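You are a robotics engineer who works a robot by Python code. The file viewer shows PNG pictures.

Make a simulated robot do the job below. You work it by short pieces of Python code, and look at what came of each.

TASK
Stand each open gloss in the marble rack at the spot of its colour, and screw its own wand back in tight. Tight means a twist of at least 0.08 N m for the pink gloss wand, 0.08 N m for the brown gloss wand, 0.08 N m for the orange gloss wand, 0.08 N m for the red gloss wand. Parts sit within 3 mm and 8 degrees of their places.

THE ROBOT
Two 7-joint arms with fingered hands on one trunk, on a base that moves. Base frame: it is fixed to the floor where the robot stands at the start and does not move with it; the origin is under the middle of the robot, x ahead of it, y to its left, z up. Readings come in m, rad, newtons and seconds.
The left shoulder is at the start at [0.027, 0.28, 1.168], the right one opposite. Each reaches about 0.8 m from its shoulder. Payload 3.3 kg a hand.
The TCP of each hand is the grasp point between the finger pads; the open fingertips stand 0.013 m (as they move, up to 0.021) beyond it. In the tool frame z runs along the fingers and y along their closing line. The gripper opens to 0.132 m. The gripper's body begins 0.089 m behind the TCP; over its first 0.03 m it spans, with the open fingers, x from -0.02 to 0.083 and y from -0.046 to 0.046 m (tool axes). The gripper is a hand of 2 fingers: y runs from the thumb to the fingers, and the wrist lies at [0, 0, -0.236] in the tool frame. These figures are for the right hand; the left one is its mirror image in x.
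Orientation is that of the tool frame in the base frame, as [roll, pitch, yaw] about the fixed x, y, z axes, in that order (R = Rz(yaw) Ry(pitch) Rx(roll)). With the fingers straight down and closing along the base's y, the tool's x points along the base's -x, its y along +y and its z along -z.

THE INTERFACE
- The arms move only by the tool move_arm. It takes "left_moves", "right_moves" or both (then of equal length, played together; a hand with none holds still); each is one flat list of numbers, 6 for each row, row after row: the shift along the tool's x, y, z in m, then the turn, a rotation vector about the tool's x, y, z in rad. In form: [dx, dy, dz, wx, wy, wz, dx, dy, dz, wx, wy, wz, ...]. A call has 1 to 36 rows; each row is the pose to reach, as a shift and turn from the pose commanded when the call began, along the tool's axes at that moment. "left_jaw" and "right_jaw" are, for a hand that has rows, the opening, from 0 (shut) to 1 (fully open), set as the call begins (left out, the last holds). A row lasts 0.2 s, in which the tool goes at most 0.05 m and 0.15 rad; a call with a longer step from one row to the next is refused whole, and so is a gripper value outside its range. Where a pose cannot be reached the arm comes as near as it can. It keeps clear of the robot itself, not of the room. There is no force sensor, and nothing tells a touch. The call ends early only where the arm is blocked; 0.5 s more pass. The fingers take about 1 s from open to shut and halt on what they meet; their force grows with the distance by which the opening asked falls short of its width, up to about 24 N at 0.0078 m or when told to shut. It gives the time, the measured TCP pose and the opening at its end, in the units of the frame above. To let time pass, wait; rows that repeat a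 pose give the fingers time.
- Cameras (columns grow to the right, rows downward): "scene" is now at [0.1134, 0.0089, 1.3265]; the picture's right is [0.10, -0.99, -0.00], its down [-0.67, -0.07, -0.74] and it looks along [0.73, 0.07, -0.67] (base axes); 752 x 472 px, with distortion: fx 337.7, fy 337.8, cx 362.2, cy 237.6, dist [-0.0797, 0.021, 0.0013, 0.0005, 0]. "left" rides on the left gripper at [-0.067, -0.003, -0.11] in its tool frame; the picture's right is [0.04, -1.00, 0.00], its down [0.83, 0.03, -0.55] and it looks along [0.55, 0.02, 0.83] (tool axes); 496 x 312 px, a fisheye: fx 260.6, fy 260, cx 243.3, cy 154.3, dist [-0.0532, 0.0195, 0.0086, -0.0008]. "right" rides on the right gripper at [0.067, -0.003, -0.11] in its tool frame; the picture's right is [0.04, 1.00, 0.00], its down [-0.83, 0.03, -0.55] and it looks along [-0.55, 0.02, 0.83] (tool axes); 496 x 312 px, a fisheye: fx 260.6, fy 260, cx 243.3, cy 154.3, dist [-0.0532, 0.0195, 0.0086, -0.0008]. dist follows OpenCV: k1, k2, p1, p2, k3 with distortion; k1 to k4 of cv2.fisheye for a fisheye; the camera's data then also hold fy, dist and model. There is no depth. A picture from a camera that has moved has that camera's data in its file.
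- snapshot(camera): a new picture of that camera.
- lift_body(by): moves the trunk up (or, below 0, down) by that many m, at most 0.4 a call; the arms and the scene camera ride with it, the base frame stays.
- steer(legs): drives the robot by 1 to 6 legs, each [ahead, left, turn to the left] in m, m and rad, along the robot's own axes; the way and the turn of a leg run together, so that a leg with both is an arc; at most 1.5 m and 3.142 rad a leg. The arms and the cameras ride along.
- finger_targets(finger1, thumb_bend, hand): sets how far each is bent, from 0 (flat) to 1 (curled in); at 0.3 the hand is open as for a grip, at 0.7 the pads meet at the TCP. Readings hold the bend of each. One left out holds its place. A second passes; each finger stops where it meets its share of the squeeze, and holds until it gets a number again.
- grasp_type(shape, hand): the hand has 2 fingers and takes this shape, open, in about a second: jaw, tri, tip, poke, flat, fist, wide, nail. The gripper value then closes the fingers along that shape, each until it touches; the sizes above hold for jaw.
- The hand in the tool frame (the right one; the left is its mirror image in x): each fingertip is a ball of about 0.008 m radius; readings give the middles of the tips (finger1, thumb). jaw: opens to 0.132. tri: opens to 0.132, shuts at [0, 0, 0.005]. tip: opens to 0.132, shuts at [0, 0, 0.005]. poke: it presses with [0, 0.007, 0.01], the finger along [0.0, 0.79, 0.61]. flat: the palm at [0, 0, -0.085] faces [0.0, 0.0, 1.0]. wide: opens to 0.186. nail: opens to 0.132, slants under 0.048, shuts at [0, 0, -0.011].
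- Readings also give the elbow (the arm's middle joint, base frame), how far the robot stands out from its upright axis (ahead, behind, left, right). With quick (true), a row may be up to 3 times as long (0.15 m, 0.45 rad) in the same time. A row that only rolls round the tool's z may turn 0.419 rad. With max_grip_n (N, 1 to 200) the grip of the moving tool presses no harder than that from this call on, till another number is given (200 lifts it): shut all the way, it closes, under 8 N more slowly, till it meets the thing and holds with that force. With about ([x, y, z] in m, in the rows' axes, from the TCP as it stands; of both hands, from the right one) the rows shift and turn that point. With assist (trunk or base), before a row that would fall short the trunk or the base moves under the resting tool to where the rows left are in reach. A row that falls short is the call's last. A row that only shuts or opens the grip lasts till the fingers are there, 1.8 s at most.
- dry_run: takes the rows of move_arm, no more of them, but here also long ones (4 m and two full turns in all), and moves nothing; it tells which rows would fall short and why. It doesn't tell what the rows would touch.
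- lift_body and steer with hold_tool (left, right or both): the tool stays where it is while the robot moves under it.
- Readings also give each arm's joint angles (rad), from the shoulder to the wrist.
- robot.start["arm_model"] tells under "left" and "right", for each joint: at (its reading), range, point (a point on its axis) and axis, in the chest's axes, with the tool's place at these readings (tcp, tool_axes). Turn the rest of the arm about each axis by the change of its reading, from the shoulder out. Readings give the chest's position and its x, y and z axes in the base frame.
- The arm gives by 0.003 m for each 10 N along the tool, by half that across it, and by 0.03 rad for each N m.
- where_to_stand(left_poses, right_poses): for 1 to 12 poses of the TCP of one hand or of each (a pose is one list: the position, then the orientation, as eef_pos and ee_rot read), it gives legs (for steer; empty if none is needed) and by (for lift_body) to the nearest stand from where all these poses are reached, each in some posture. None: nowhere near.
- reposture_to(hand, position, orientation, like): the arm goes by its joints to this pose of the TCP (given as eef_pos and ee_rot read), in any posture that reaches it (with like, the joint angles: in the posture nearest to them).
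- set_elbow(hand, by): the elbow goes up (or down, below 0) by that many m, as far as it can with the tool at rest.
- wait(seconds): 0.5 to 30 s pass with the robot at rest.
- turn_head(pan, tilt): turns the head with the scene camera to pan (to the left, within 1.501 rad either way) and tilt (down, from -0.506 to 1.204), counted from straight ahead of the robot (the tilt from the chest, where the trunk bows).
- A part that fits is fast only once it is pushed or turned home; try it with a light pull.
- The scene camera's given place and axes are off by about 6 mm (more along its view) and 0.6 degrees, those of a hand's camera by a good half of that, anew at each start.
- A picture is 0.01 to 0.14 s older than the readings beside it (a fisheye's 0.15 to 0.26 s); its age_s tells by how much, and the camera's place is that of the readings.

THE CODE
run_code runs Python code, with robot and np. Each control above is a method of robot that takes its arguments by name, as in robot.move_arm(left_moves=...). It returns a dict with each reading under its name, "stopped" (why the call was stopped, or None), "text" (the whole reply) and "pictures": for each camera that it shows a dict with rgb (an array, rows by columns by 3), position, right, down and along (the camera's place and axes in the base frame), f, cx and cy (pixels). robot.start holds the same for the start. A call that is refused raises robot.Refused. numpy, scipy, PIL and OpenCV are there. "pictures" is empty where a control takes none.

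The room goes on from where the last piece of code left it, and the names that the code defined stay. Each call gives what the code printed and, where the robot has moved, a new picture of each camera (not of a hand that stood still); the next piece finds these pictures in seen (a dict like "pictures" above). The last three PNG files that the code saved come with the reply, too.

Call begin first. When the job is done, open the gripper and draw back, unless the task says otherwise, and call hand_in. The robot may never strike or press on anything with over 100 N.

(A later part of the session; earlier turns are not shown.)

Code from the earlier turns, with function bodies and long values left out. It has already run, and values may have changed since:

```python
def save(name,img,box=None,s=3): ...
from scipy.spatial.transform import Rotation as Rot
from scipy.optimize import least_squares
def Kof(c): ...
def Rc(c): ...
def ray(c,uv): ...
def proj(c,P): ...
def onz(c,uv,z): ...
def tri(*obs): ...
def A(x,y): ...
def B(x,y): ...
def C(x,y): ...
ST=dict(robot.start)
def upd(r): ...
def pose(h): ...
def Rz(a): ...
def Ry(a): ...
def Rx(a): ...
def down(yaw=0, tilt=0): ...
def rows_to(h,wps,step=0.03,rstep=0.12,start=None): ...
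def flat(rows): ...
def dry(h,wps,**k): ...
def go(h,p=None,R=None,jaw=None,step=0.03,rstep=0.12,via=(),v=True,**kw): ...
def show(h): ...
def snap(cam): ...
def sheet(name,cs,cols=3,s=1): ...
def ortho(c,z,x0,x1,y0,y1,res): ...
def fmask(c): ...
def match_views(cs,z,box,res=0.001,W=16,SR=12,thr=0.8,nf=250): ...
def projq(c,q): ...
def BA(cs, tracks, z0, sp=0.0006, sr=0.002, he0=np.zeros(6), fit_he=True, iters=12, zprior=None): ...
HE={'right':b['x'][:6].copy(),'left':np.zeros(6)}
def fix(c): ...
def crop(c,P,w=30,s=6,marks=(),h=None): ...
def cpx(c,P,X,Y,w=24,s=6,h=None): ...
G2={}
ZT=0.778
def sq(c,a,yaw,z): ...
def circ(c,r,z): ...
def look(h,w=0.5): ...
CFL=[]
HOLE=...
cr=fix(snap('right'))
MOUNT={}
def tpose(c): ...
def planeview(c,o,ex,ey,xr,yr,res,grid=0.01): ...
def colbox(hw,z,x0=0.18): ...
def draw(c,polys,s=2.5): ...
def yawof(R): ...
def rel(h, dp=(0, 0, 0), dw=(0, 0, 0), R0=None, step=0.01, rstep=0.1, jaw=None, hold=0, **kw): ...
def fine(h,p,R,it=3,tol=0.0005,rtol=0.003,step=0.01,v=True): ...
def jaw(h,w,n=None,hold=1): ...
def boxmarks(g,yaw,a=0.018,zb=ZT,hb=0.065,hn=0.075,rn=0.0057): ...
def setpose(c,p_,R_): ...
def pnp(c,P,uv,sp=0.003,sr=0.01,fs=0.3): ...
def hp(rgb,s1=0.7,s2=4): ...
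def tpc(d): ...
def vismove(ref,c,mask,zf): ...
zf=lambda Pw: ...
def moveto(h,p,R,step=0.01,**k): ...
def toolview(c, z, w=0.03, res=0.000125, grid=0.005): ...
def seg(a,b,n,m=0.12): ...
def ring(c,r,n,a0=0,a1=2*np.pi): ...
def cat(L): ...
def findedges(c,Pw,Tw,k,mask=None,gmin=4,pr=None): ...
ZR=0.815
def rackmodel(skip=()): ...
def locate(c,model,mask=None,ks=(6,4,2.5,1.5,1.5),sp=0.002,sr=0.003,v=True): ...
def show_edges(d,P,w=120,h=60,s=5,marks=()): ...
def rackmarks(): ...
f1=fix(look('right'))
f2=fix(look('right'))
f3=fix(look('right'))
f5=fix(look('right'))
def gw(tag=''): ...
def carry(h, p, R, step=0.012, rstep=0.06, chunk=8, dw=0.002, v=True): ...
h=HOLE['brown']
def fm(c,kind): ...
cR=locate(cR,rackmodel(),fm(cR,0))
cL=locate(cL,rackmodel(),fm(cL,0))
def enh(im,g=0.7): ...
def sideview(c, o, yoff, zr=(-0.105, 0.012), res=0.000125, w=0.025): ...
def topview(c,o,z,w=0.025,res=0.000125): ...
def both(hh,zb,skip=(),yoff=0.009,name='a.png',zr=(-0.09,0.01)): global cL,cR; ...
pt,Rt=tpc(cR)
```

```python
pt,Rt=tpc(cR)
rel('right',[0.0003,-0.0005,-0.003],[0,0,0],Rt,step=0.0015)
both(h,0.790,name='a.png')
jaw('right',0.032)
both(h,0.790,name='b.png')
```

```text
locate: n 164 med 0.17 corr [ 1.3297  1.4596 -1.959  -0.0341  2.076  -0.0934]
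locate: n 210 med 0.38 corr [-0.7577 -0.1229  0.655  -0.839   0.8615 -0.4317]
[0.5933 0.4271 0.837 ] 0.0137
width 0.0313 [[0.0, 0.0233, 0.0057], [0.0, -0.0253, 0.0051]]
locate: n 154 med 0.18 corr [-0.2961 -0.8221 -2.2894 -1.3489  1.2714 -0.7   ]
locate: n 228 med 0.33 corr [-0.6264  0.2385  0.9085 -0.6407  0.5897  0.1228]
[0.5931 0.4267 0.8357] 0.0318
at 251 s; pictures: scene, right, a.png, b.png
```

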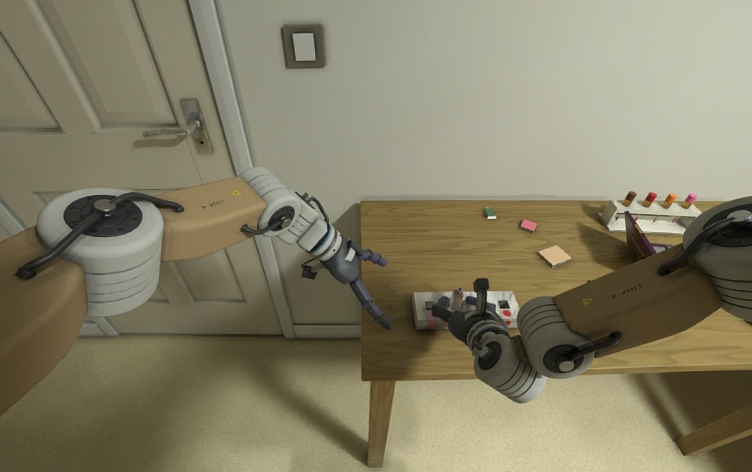

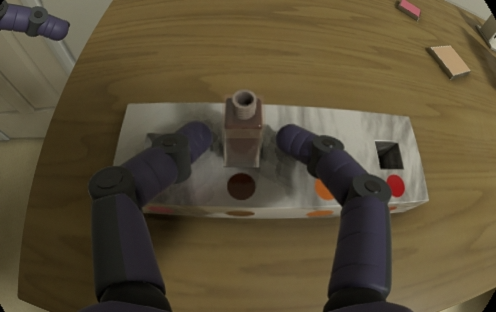

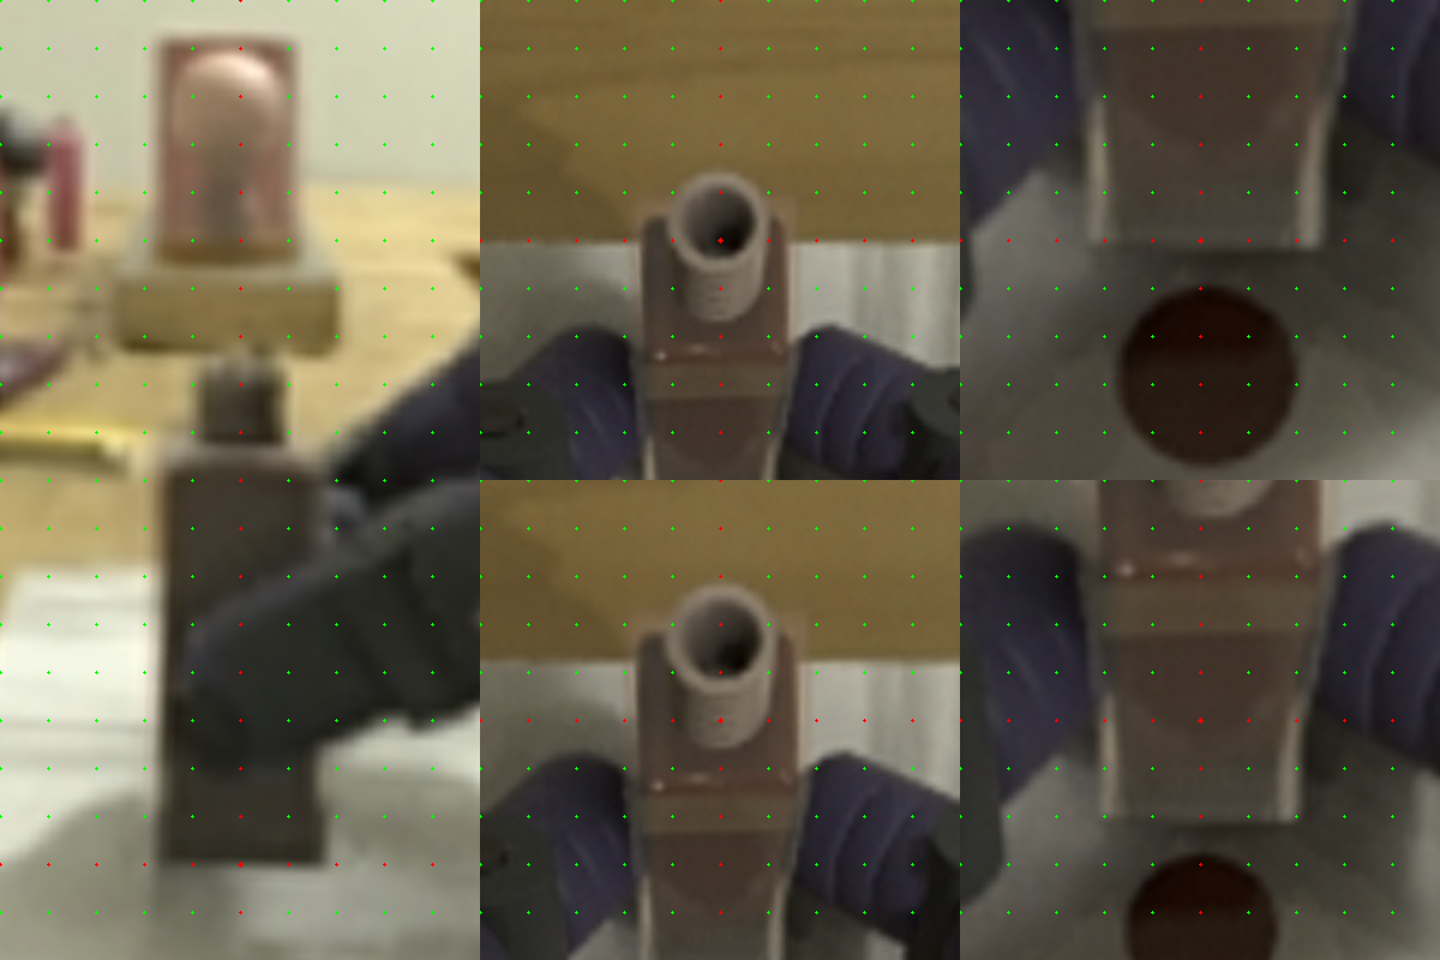

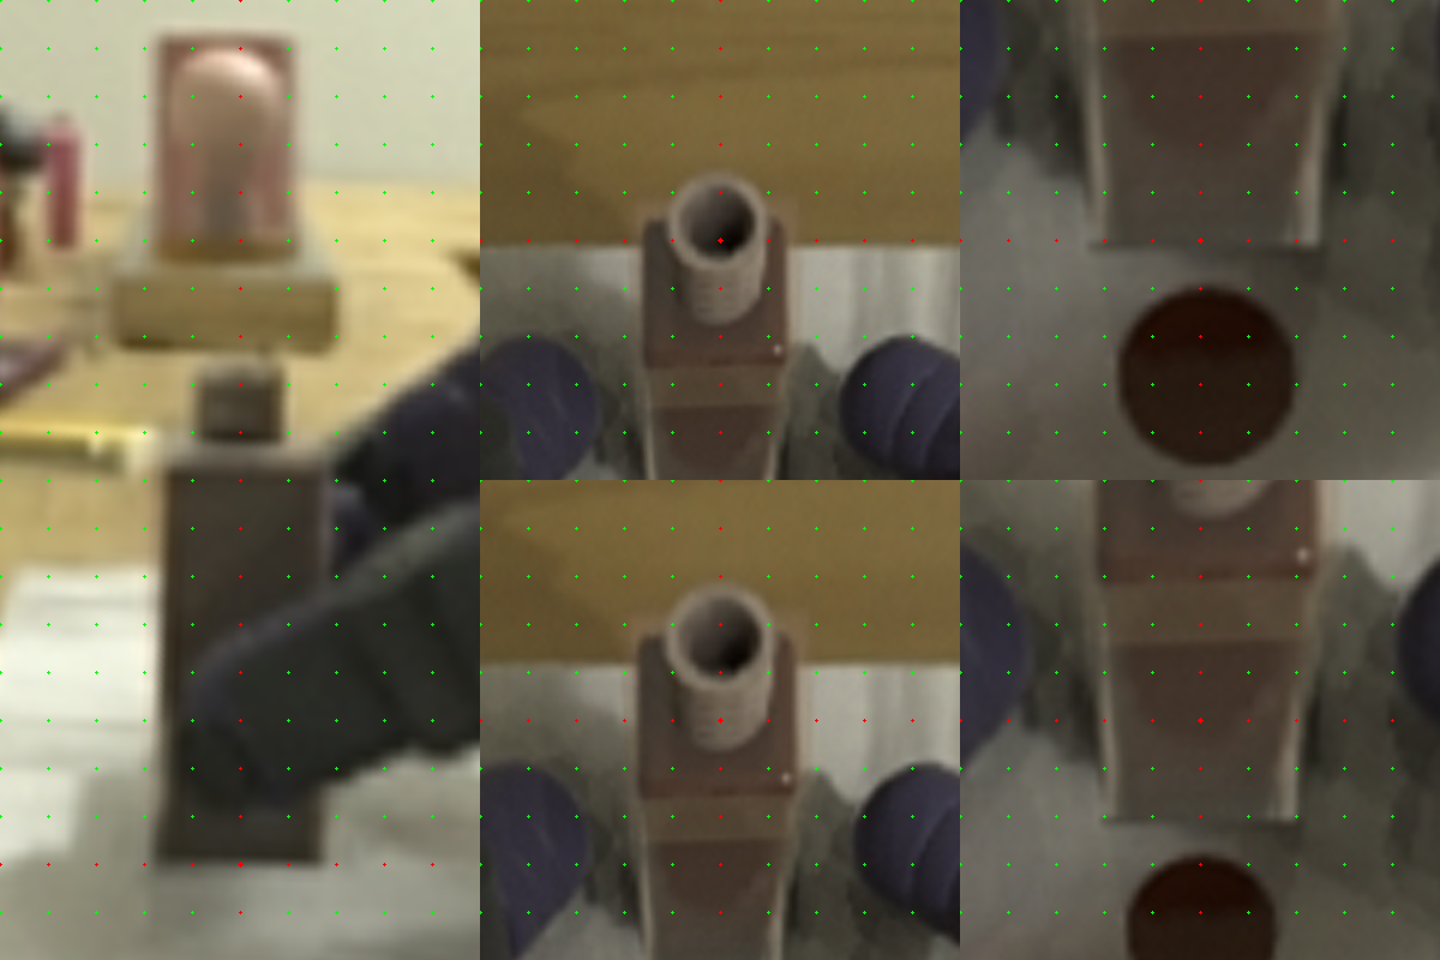

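```python
rel('right',[-0.005,0,0.07],step=0.012)
cR=fix(look('right')); cR=locate(cR,rackmodel(['brown']),fm(cR,0))
c=locate(CFL[8],rackmodel()); c1_=locate(CFL[1],rackmodel())
ims=[]
for cc in (c,c1_):
    for n in ('pink','red'):
        ims.append(enh(crop(cc,HOLE[n],20,12,[sq(HOLE[n],0.0204,0,z) for z in (ZR,0.793)])))
sheet('a.png',ims,2)
cL=locate(fix(snap('left')),rackmodel(['brown']),fm(cL,0))
save('b.png',np.hstack([crop(cL,h+[0,0,0.02],40,8,boxmarks(h,0,0.0185,0.793,0.064,0.073,0.005),h=50),crop(cR,h+[0,0,0.02],40,8,boxmarks(h,0,0.0185,0.793,0.064,0.073,0.005),h=50)]),None,1)
```

```text
locate: n 99 med 0.21 corr [ 0.6437 -0.6679 -1.5117 -0.4003 -1.1985 -1.5384]
locate: n 278 med 0.2 corr [-0.2295 -0.1706 -0.1564  0.0281 -0.3696  1.3561]
locate: n 280 med 0.17 corr [ 0.1293 -0.377  -0.267  -0.3195 -0.8898  1.0281]
locate: n 211 med 0.21 corr [ 0.1629 -1.9021 -0.4322 -2.188  -0.9246  0.8911]
at 254 s; pictures: scene, right, a.png, b.png
```

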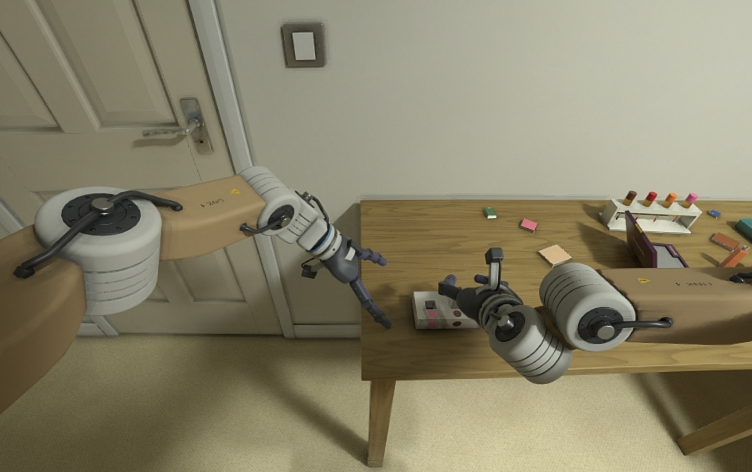

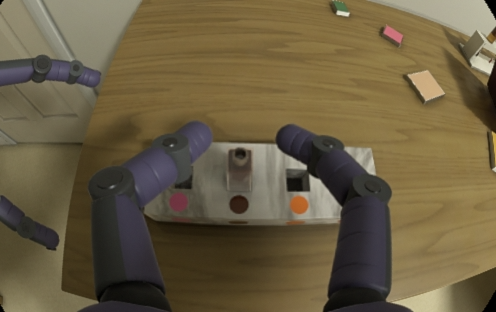

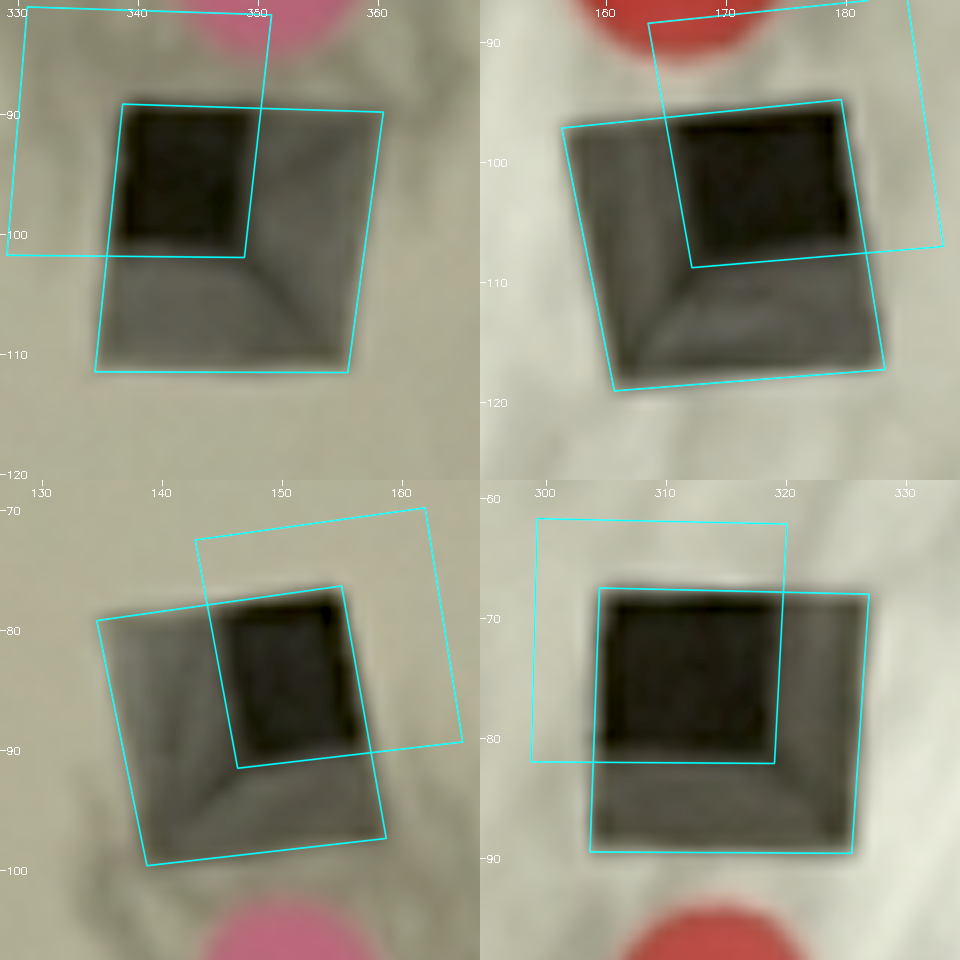

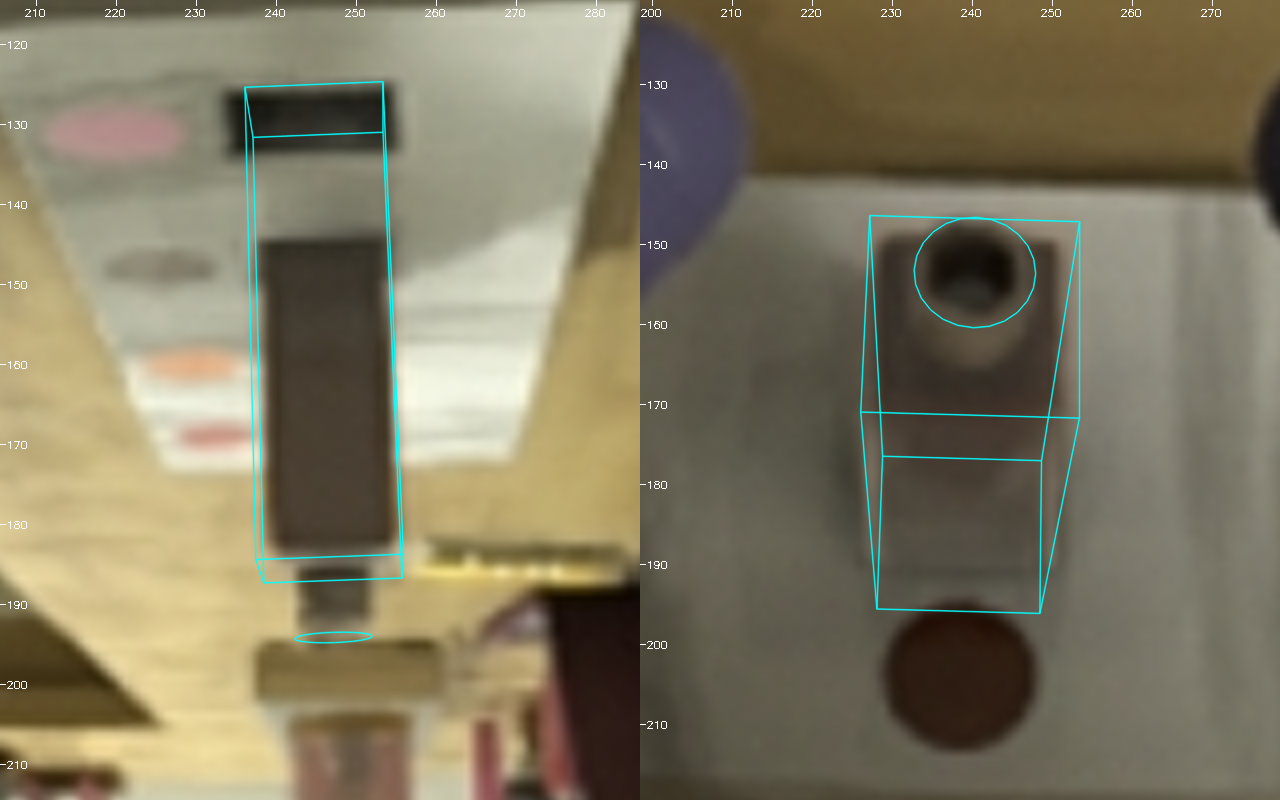

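```python
def basexy(): return np.array(ST['robot x, y, heading'])
def drive(x,y,th=0.0):
    b=basexy(); d=Rz(-b[2])@np.array([x-b[0],y-b[1],0]); r=upd(robot.steer(legs=[[float(d[0]),float(d[1]),float(th-b[2])]])); print('base',ST['robot x, y, heading'],ST['stands out'],'w',ST['right_gripper_width']); return r
def park_left():
    b=basexy(); p_,R_=pose('left'); go('left',[b[0]+0.36,b[1]+0.30,1.06],down(1.57,0),via=[(p_+[0,0.03,0.1],None)])
park_left()
go('right',[0.56,0.41,1.02],down(np.pi,0),via=[([0.58,0.42,0.98],None)])
go('right',[0.53,0.41,1.02],down(1.0,0),jaw=0.036/0.132)
drive(0.10,-0.06); drive(0.27,-0.08)
g=G2['orange']; yo=np.radians(57)
print(dry('right',[([g[0],g[1],0.92],down(yo)),([g[0],g[1],0.825],down(yo))]))
```

```text
left p [0.4473 0.9141 1.0607] z [ 0.0006 -0.003  -1.    ] yaw 1.571 w 0.1319 q [2.426, 0.693, -2.157, 1.993, -1.311, 0.557, -0.374] t 258.3
right p [0.5581 0.4098 1.0213] z [-0.002   0.0006 -1.    ] yaw -3.137 w 0.0318 q [2.108, 0.197, -2.154, 1.286, -1.262, 0.613, -2.117] t 262.6
right p [0.5327 0.4099 1.0176] z [-0.     -0.0048 -1.    ] yaw 0.993 w 0.0353 q [2.136, 0.274, -2.105, 1.485, -1.25, 0.546, 0.161] t 266.7
base [0.1069, -0.0453, 0.015] [0.505, 0.308, 0.522, 0.406] w 0.0353
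base [0.2661, -0.0839, 0.004] [0.506, 0.311, 0.521, 0.406] w 0.0353
every row is in reach
right fingertips at the last pose, as now bent (base frame): [[0.696, -0.277, 0.819], [0.741, -0.306, 0.82]]
at 273 s; pictures: scene, right, left
```

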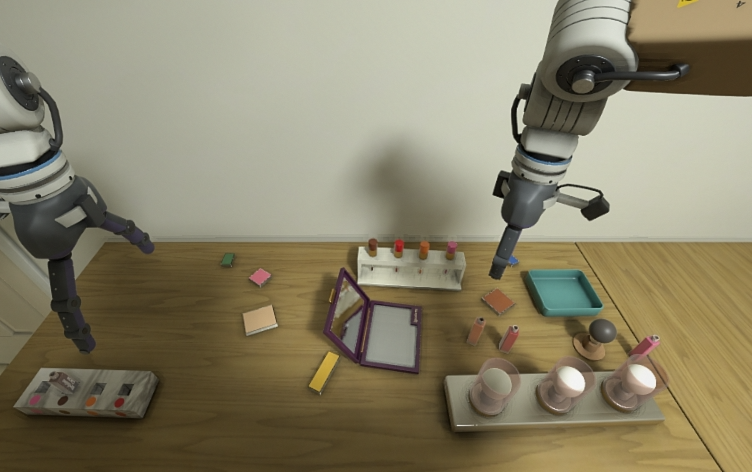

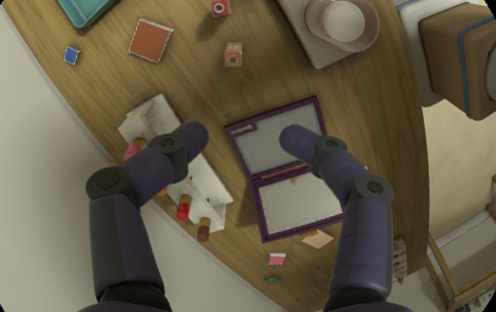

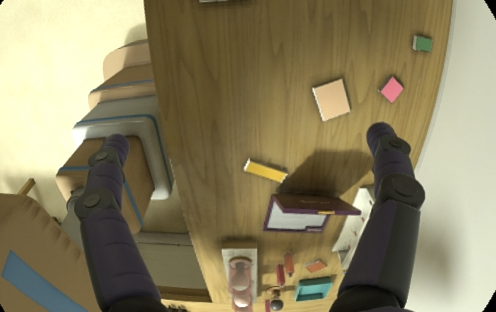

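```python
def gview(name='a.png'):
    global cR
    cR=fix(look('right')); pt,Rt=tpc(cR); print('tcp',pt,'z',Rt[:,2],'yaw',np.degrees(yawof(Rt)).round(1))
    sheet(name,[enh(toolview(cR,(pt[2]-z))[:480,:480]) for z in (0.8512,0.842,ZT)],3); return pt,Rt
go('right',[g[0],g[1],0.92],down(yo))
moveto('right',[g[0],g[1],0.868],down(yo)); pt,Rt=gview()
```

```text
right p [ 0.7183 -0.2908  0.9229] z [-0.0009 -0.0006 -1.    ] yaw 0.995 w 0.0353 q [1.92, 0.305, -2.145, 1.477, -1.126, 0.353, 0.166] t 274.7
tcp [ 0.7172 -0.2921  0.8634] z [-0.0004  0.0009 -1.    ] yaw 57.0
at 277 s; pictures: scene, right, a.png
```

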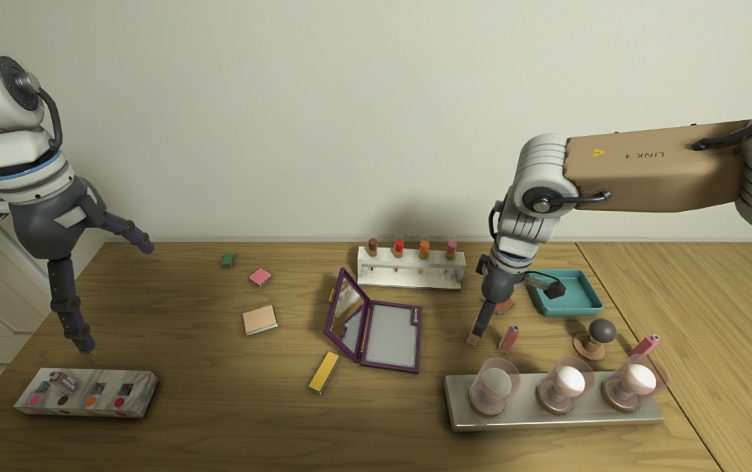

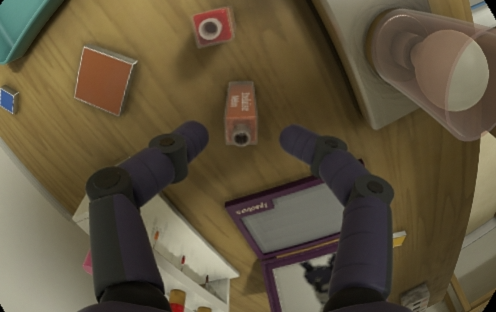

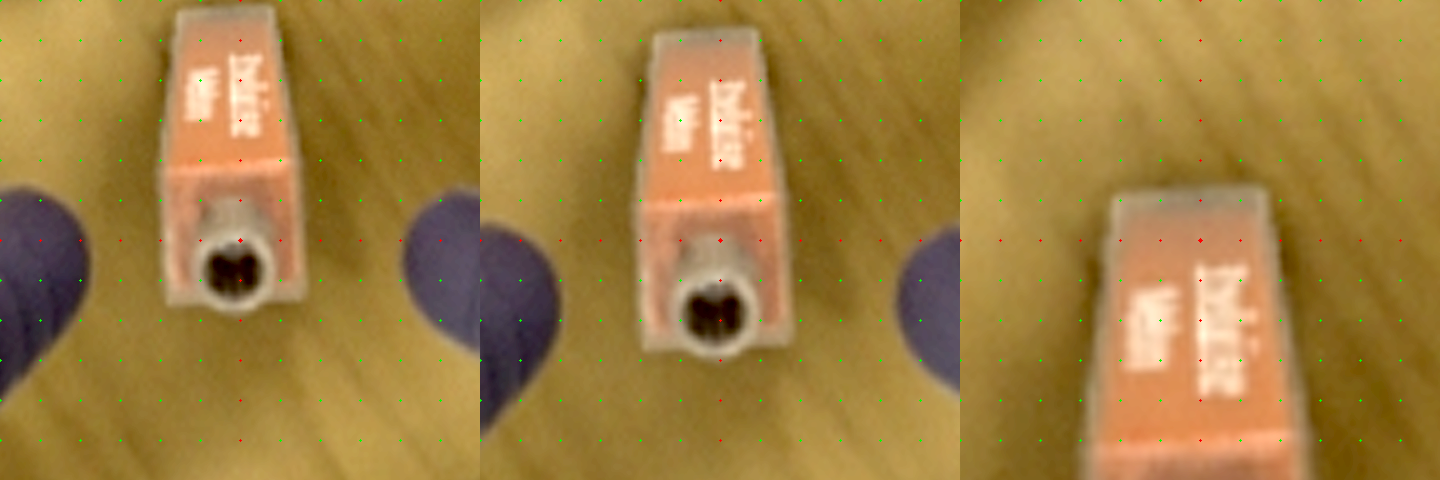

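```python
def toolcam(c,he=None):
    # camera data in the tool frame
    t,M=MOUNT[c['cam']]; he=HE[c['cam']] if he is None else he
    return setpose(c,t+M@he[:3],M@Rot.from_rotvec(he[3:]).as_matrix())
def sphere_ring(ct,P,r,a0,a1,n=24):
    d=P-ct['position'];D=np.linalg.norm(d);d/=D; u=np.cross(Rc(ct)[:,1],d);u/=np.linalg.norm(u);v=np.cross(d,u)
    t=np.radians(np.linspace(a0,a1,n)); rr=r*np.sqrt(1-(r/D)**2); cc=P-d*r*r/D
    return cc+rr*(np.cos(t)[:,None]*u+np.sin(t)[:,None]*v),(-np.sin(t)[:,None]*u+np.cos(t)[:,None]*v)
ims=[];BALL=[]
for c,tips in [(f1,[0.074,-0.0748]),(f2,[0.074,-0.0748]),(f3,[0.0327,-0.0333]),(f5,[0.0327,-0.0333]),(cr,[0.0174,-0.0177])]:
    ct=toolcam(c); ct.pop('f32',None); out=[]
    for y_ in tips:
        wide=abs(y_)>0.06
        a0,a1=((-190,-20) if wide else (-230,-80)) if y_>0 else ((-160,10) if wide else (-110,40))
        x=np.array([0,y_,0.008])
        for k in (3,2,1.5):
            Pw,Tw=sphere_ring(ct,np.array([x[0],x[1],0.005]),x[2],a0,a1); q,n,ok,b=findedges(ct,Pw,Tw,k)
            x=least_squares(lambda x:((proj(ct,sphere_ring(ct,np.array([x[0],x[1],0.005]),x[2],a0,a1)[0])-q)*n).sum(1)[ok],x,x_scale=1e-3,loss='soft_l1',f_scale=0.2).x
        out.append(x*1000); ims.append(crop(ct,np.array([x[0],x[1],0.005]),24,6,[sphere_ring(ct,np.array([x[0],x[1],0.005]),x[2],a0,a1)[0]]))
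    print(np.array(tips)*1000,out)
sheet('a.png',ims,4)
```

```text
[ 74.  -74.8] [array([ 0.0328, 75.0912,  8.3042]), array([  1.0687, -74.9638,   8.4801])]
[ 74.  -74.8] [array([ 0.2447, 74.8513,  8.2465]), array([  0.1627, -75.091 ,   9.0024])]
[ 32.7 -33.3] [array([ 0.626 , 33.3436,  7.5016]), array([  0.4817, -33.3501,   8.6825])]
[ 32.7 -33.3] [array([ 0.6898, 33.842 ,  8.0001]), array([  0.4876, -33.3499,   8.6865])]
[ 17.4 -17.7] [array([ 0.5102, 17.9414,  8.0564]), array([  0.3284, -17.6624,   8.7626])]
at 277 s; pictures: a.png
```

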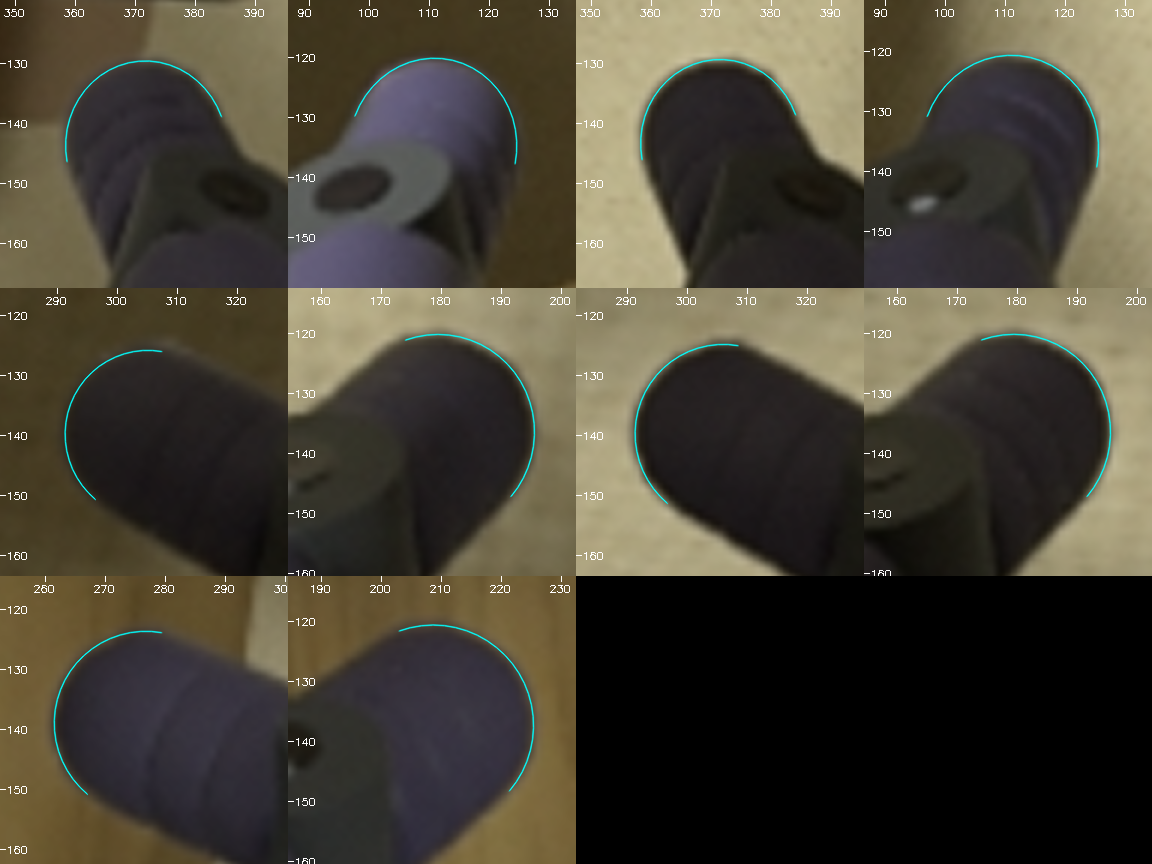

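```python
t,M=MOUNT['right']; HE['right'][:3]+=M.T@np.array([0,0,0.0009]); MOUNT['right']=(t+np.array([-0.0007,-0.0003,0]),M)
ZT=0.777
def gview(name='a.png'):
    global cR
    cR=fix(look('right')); pt,Rt=tpc(cR); print('tcp',pt,'z',Rt[:,2],'yaw',np.degrees(yawof(Rt)).round(1))
    sheet(name,[enh(toolview(cR,(pt[2]-z))[:480,:480]) for z in (ZT+0.0745,ZT+0.065,ZT)],3); return pt,Rt
# picture: edges rise to the right by 2.3 deg -> turn hand
rel('right',Rt@np.array([-0.0037,-0.001,0.02]),[0,0,np.radians(2.3)],Rt,step=0.005); pt,Rt=gview()
```

```text
tcp [ 0.7203 -0.2895  0.8447] z [ 0.0035 -0.0018 -1.    ] yaw 59.2
at 279 s; pictures: scene, right, a.png
```

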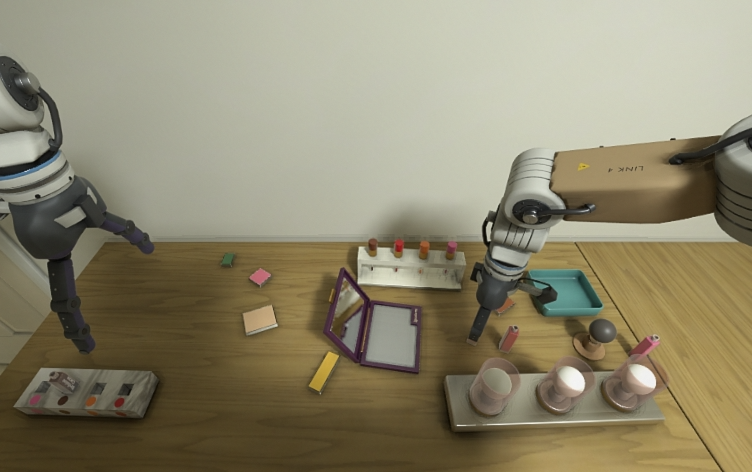

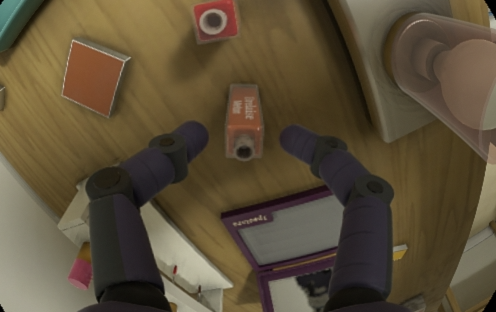

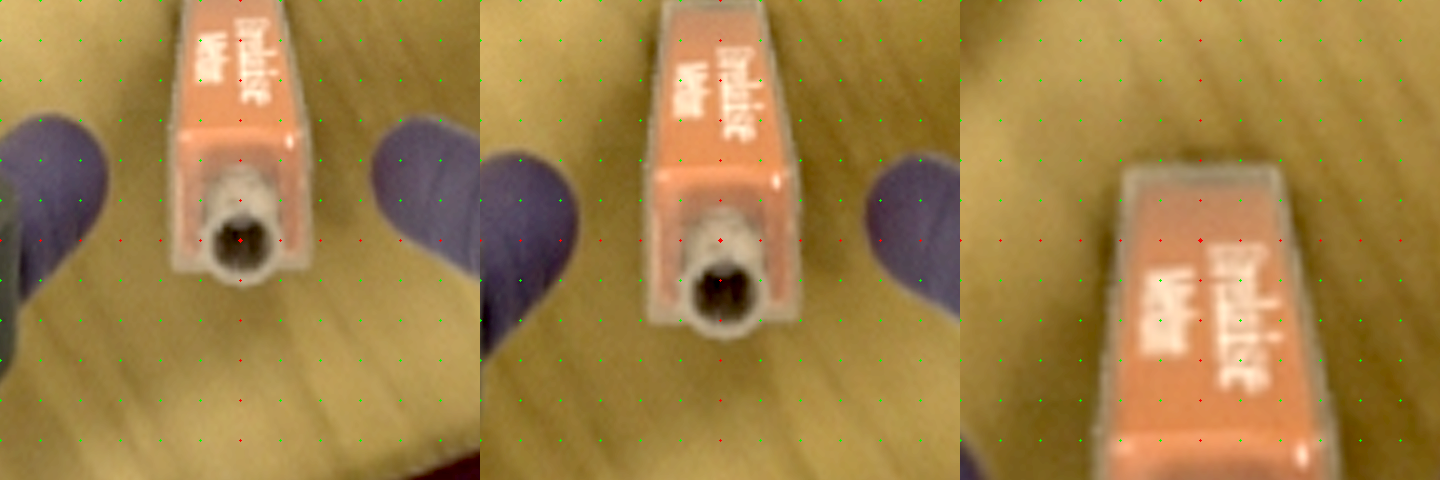

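```python
rel('right',Rt@np.array([-0.0004,0,0.019]),[0,0,np.radians(0.4)],Rt,step=0.004); pt,Rt=gview()
```

```text
tcp [ 0.7183 -0.2899  0.8252] z [ 0.     -0.0031 -1.    ] yaw 59.7
at 281 s; pictures: scene, right, a.png
```

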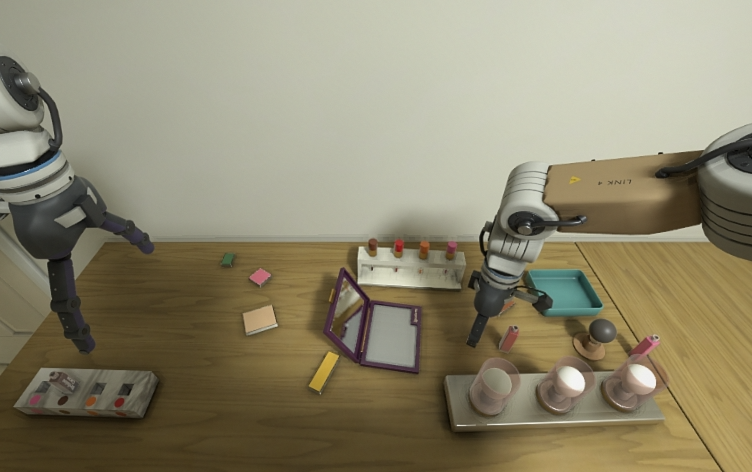

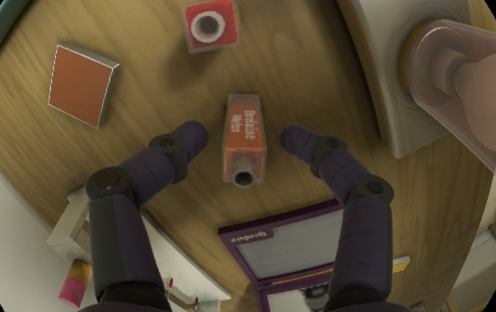

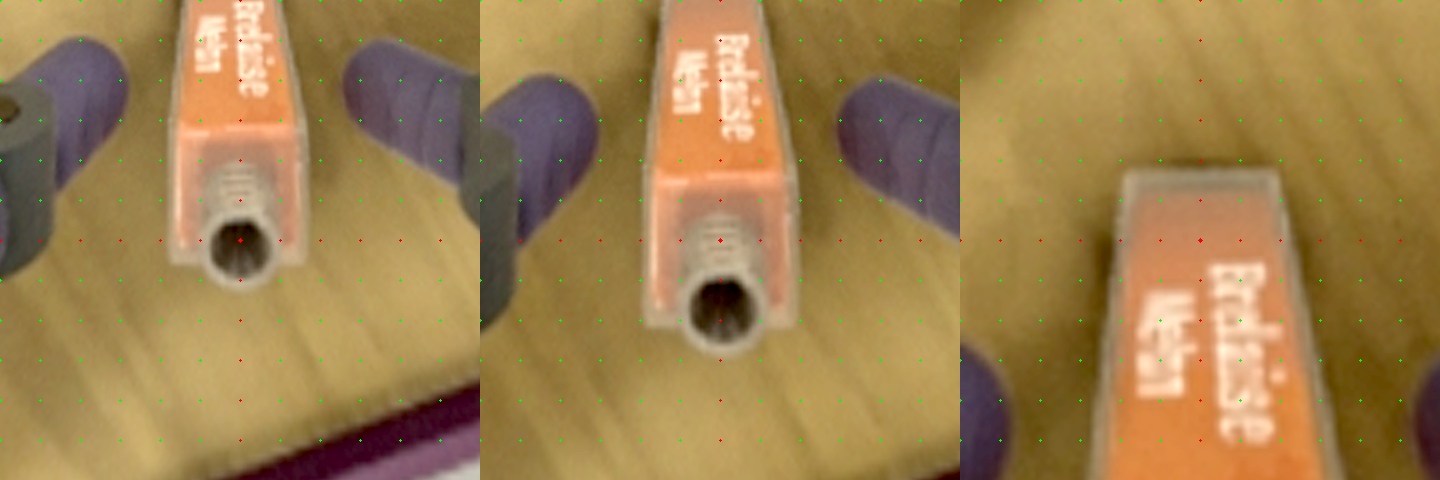

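```python
rel('right',Rt@np.array([-0.0008,0,0]),R0=Rt)
jaw('right',0.024); jaw('right',0,6); E=[fix(look('right'))]; pt,Rt=tpc(E[0]); zbot=pt[2]-ZT; print('bottom at tool z',zbot)
rel('right',[0,0,0.008],step=0.004); gw('lift'); E.append(fix(look('right')))
for k in range(2):
    rel('right',[0,0,0.02],step=0.01); gw('up'); rel('right',[0,0,-0.02],step=0.01); gw('dn')
E.append(fix(look('right')))
def held(cs,name='a.png'): sheet(name,[enh(toolview(c,z)[:480,:480]) for c in cs for z in (zbot-0.0745,zbot-0.065,zbot)],3)
held(E)
```

```text
width 0.0253 [[-0.0002, 0.019, 0.0048], [0.0008, -0.02, 0.0043]]
width 0.0162 [[-0.0001, 0.0155, 0.0053], [0.0006, -0.0164, 0.0041]]
bottom at tool z 0.04880235213387596
lift 284.5 0.0153 [[-0.0001, 0.0155, 0.0053], [0.0006, -0.0164, 0.0041]] [0.66, 0.65]
up 285.8 0.0153 [[-0.0001, 0.0155, 0.0053], [0.0006, -0.0164, 0.0041]] [0.66, 0.65]
dn 286.5 0.0153 [[-0.0001, 0.0155, 0.0053], [0.0006, -0.0164, 0.0041]] [0.66, 0.65]
up 287.2 0.0153 [[-0.0001, 0.0155, 0.0053], [0.0006, -0.0164, 0.0041]] [0.66, 0.65]
dn 288.0 0.0153 [[-0.0001, 0.0155, 0.0053], [0.0006, -0.0164, 0.0041]] [0.66, 0.65]
at 288 s; pictures: scene, right, a.png
```

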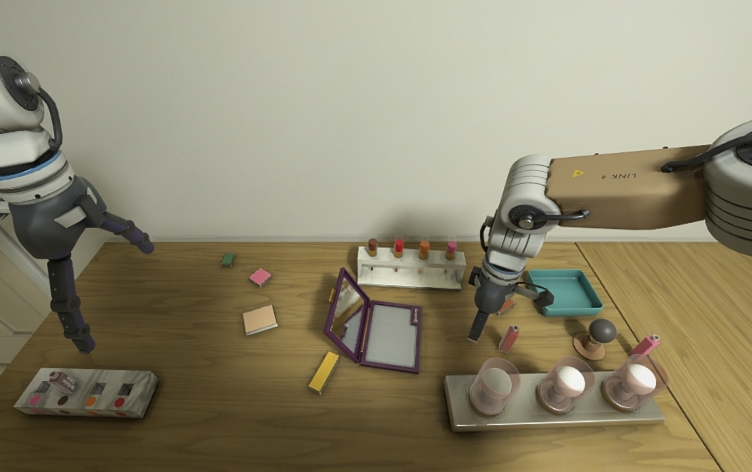

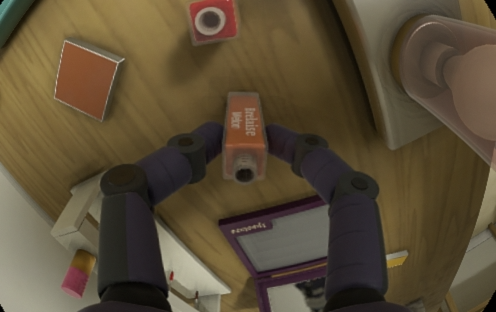

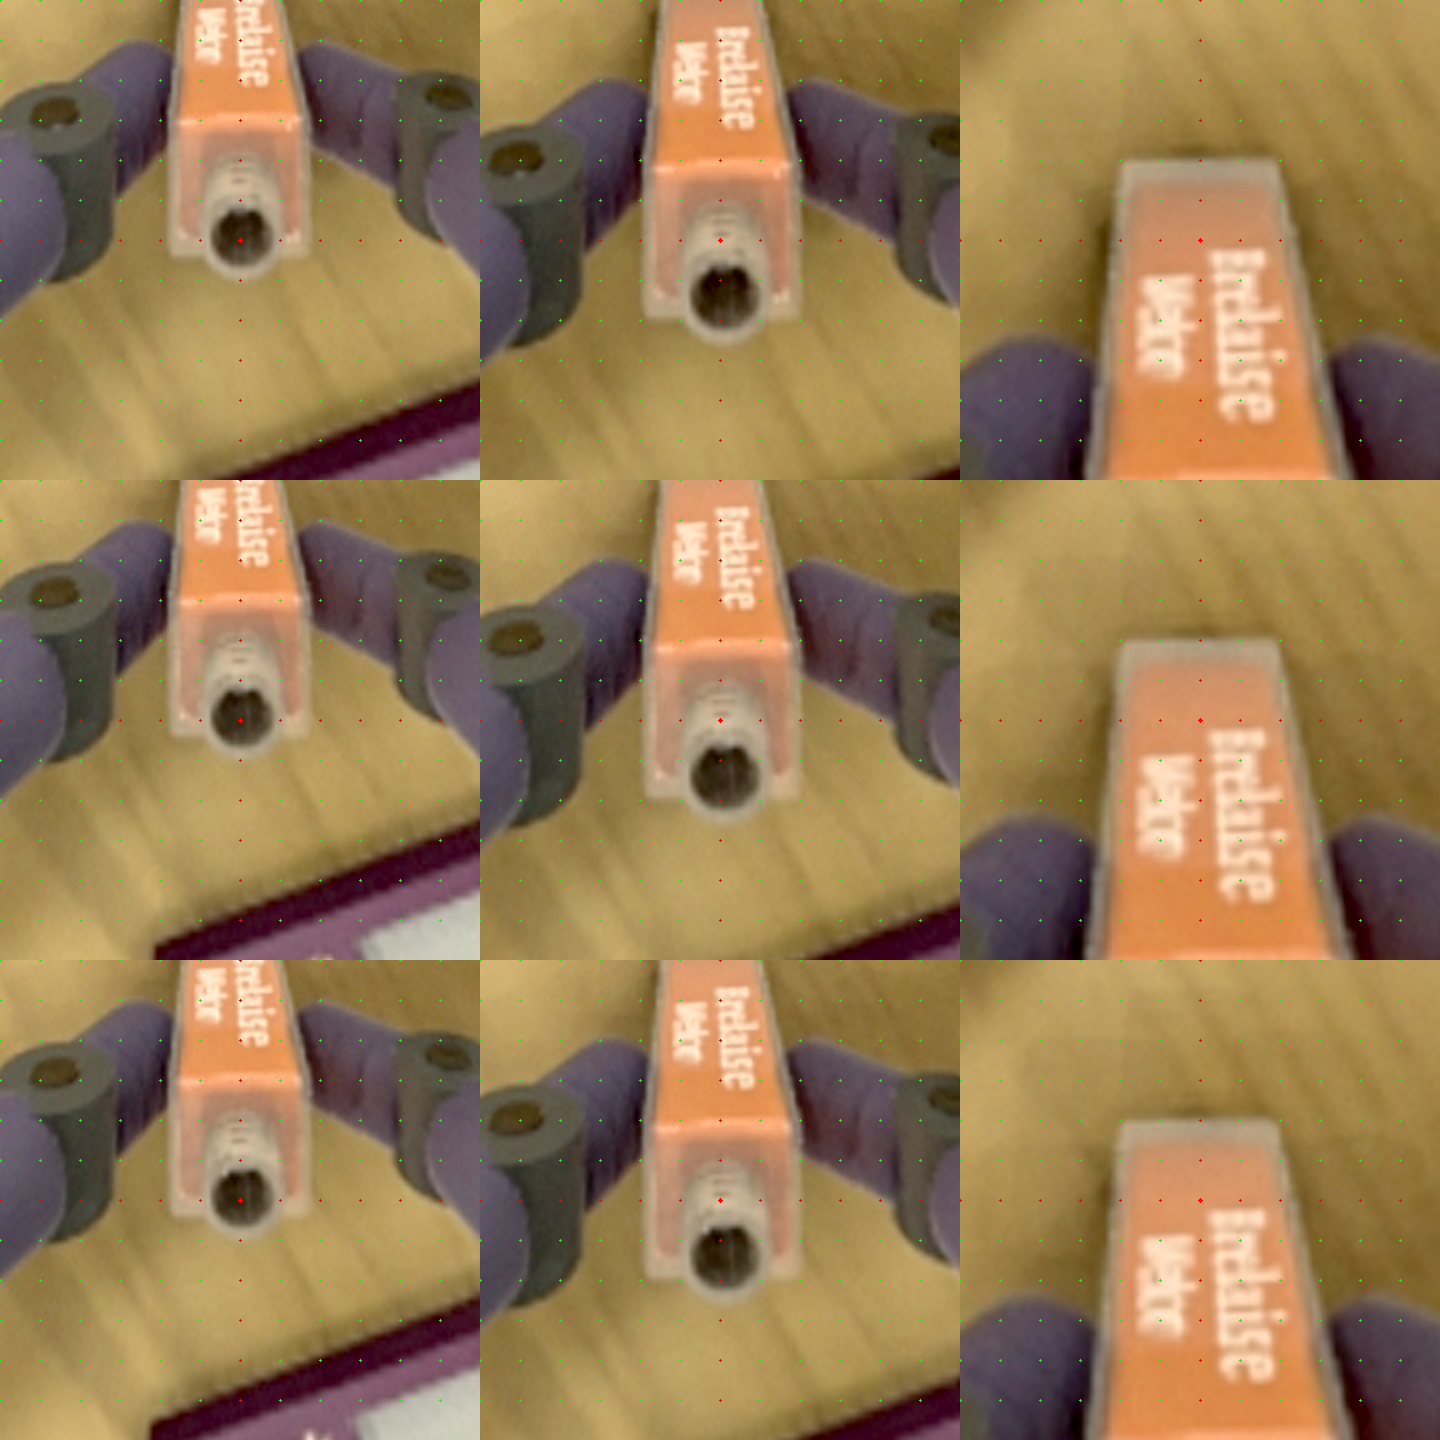

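```python
def to_rack():
    p_,R_=pose('right'); carry('right',[p_[0],p_[1],0.985],R_); E=[fix(look('right'))]
    b=basexy(); carry('right',[b[0]+0.47,b[1]-0.2,0.99],down(np.pi/2)); gw(); E.append(fix(look('right')))
    w0=ST['right_gripper_width']
    drive(0.125,0.15); assert abs(ST['right_gripper_width']-w0)<0.002
    drive(0.125,0.59); E.append(fix(look('right'))); return E
E=to_rack(); held(E)
h=HOLE['orange']
yl=2.2
print(dry('left',[([0.52,0.66,1.0],down(yl,0)),(h+Rz(yl)@np.array([0.14,0,0.055]),down(yl,-0.7))]))
```

```text
right p [ 0.7197 -0.2875  0.9827] z [ 0.0027 -0.0004 -1.    ] yaw 1.043 w 0.0152 q [2.04, 0.298, -2.093, 1.466, -1.236, 0.459, 0.093] t 291.8
right p [ 0.7368 -0.2846  0.9908] z [-0.0056 -0.002  -1.    ] yaw 1.576 w 0.0152 q [2.079, 0.215, -2.21, 1.351, -1.162, 0.576, -0.473] t 295.0
 295.0 0.0152 [[-0.0001, 0.0155, 0.0053], [0.0006, -0.0164, 0.0041]] [0.66, 0.65]
base [0.1246, 0.1552, -0.006] [0.527, 0.3, 0.522, 0.393] w 0.0152
base [0.1257, 0.5935, -0.005] [0.527, 0.3, 0.522, 0.393] w 0.0152
every row is in reach
left fingertips at the last pose, as now bent (base frame): [[0.46, 0.444, 0.865], [0.58, 0.532, 0.865]]
at 301 s; pictures: scene, right, left, a.png
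```

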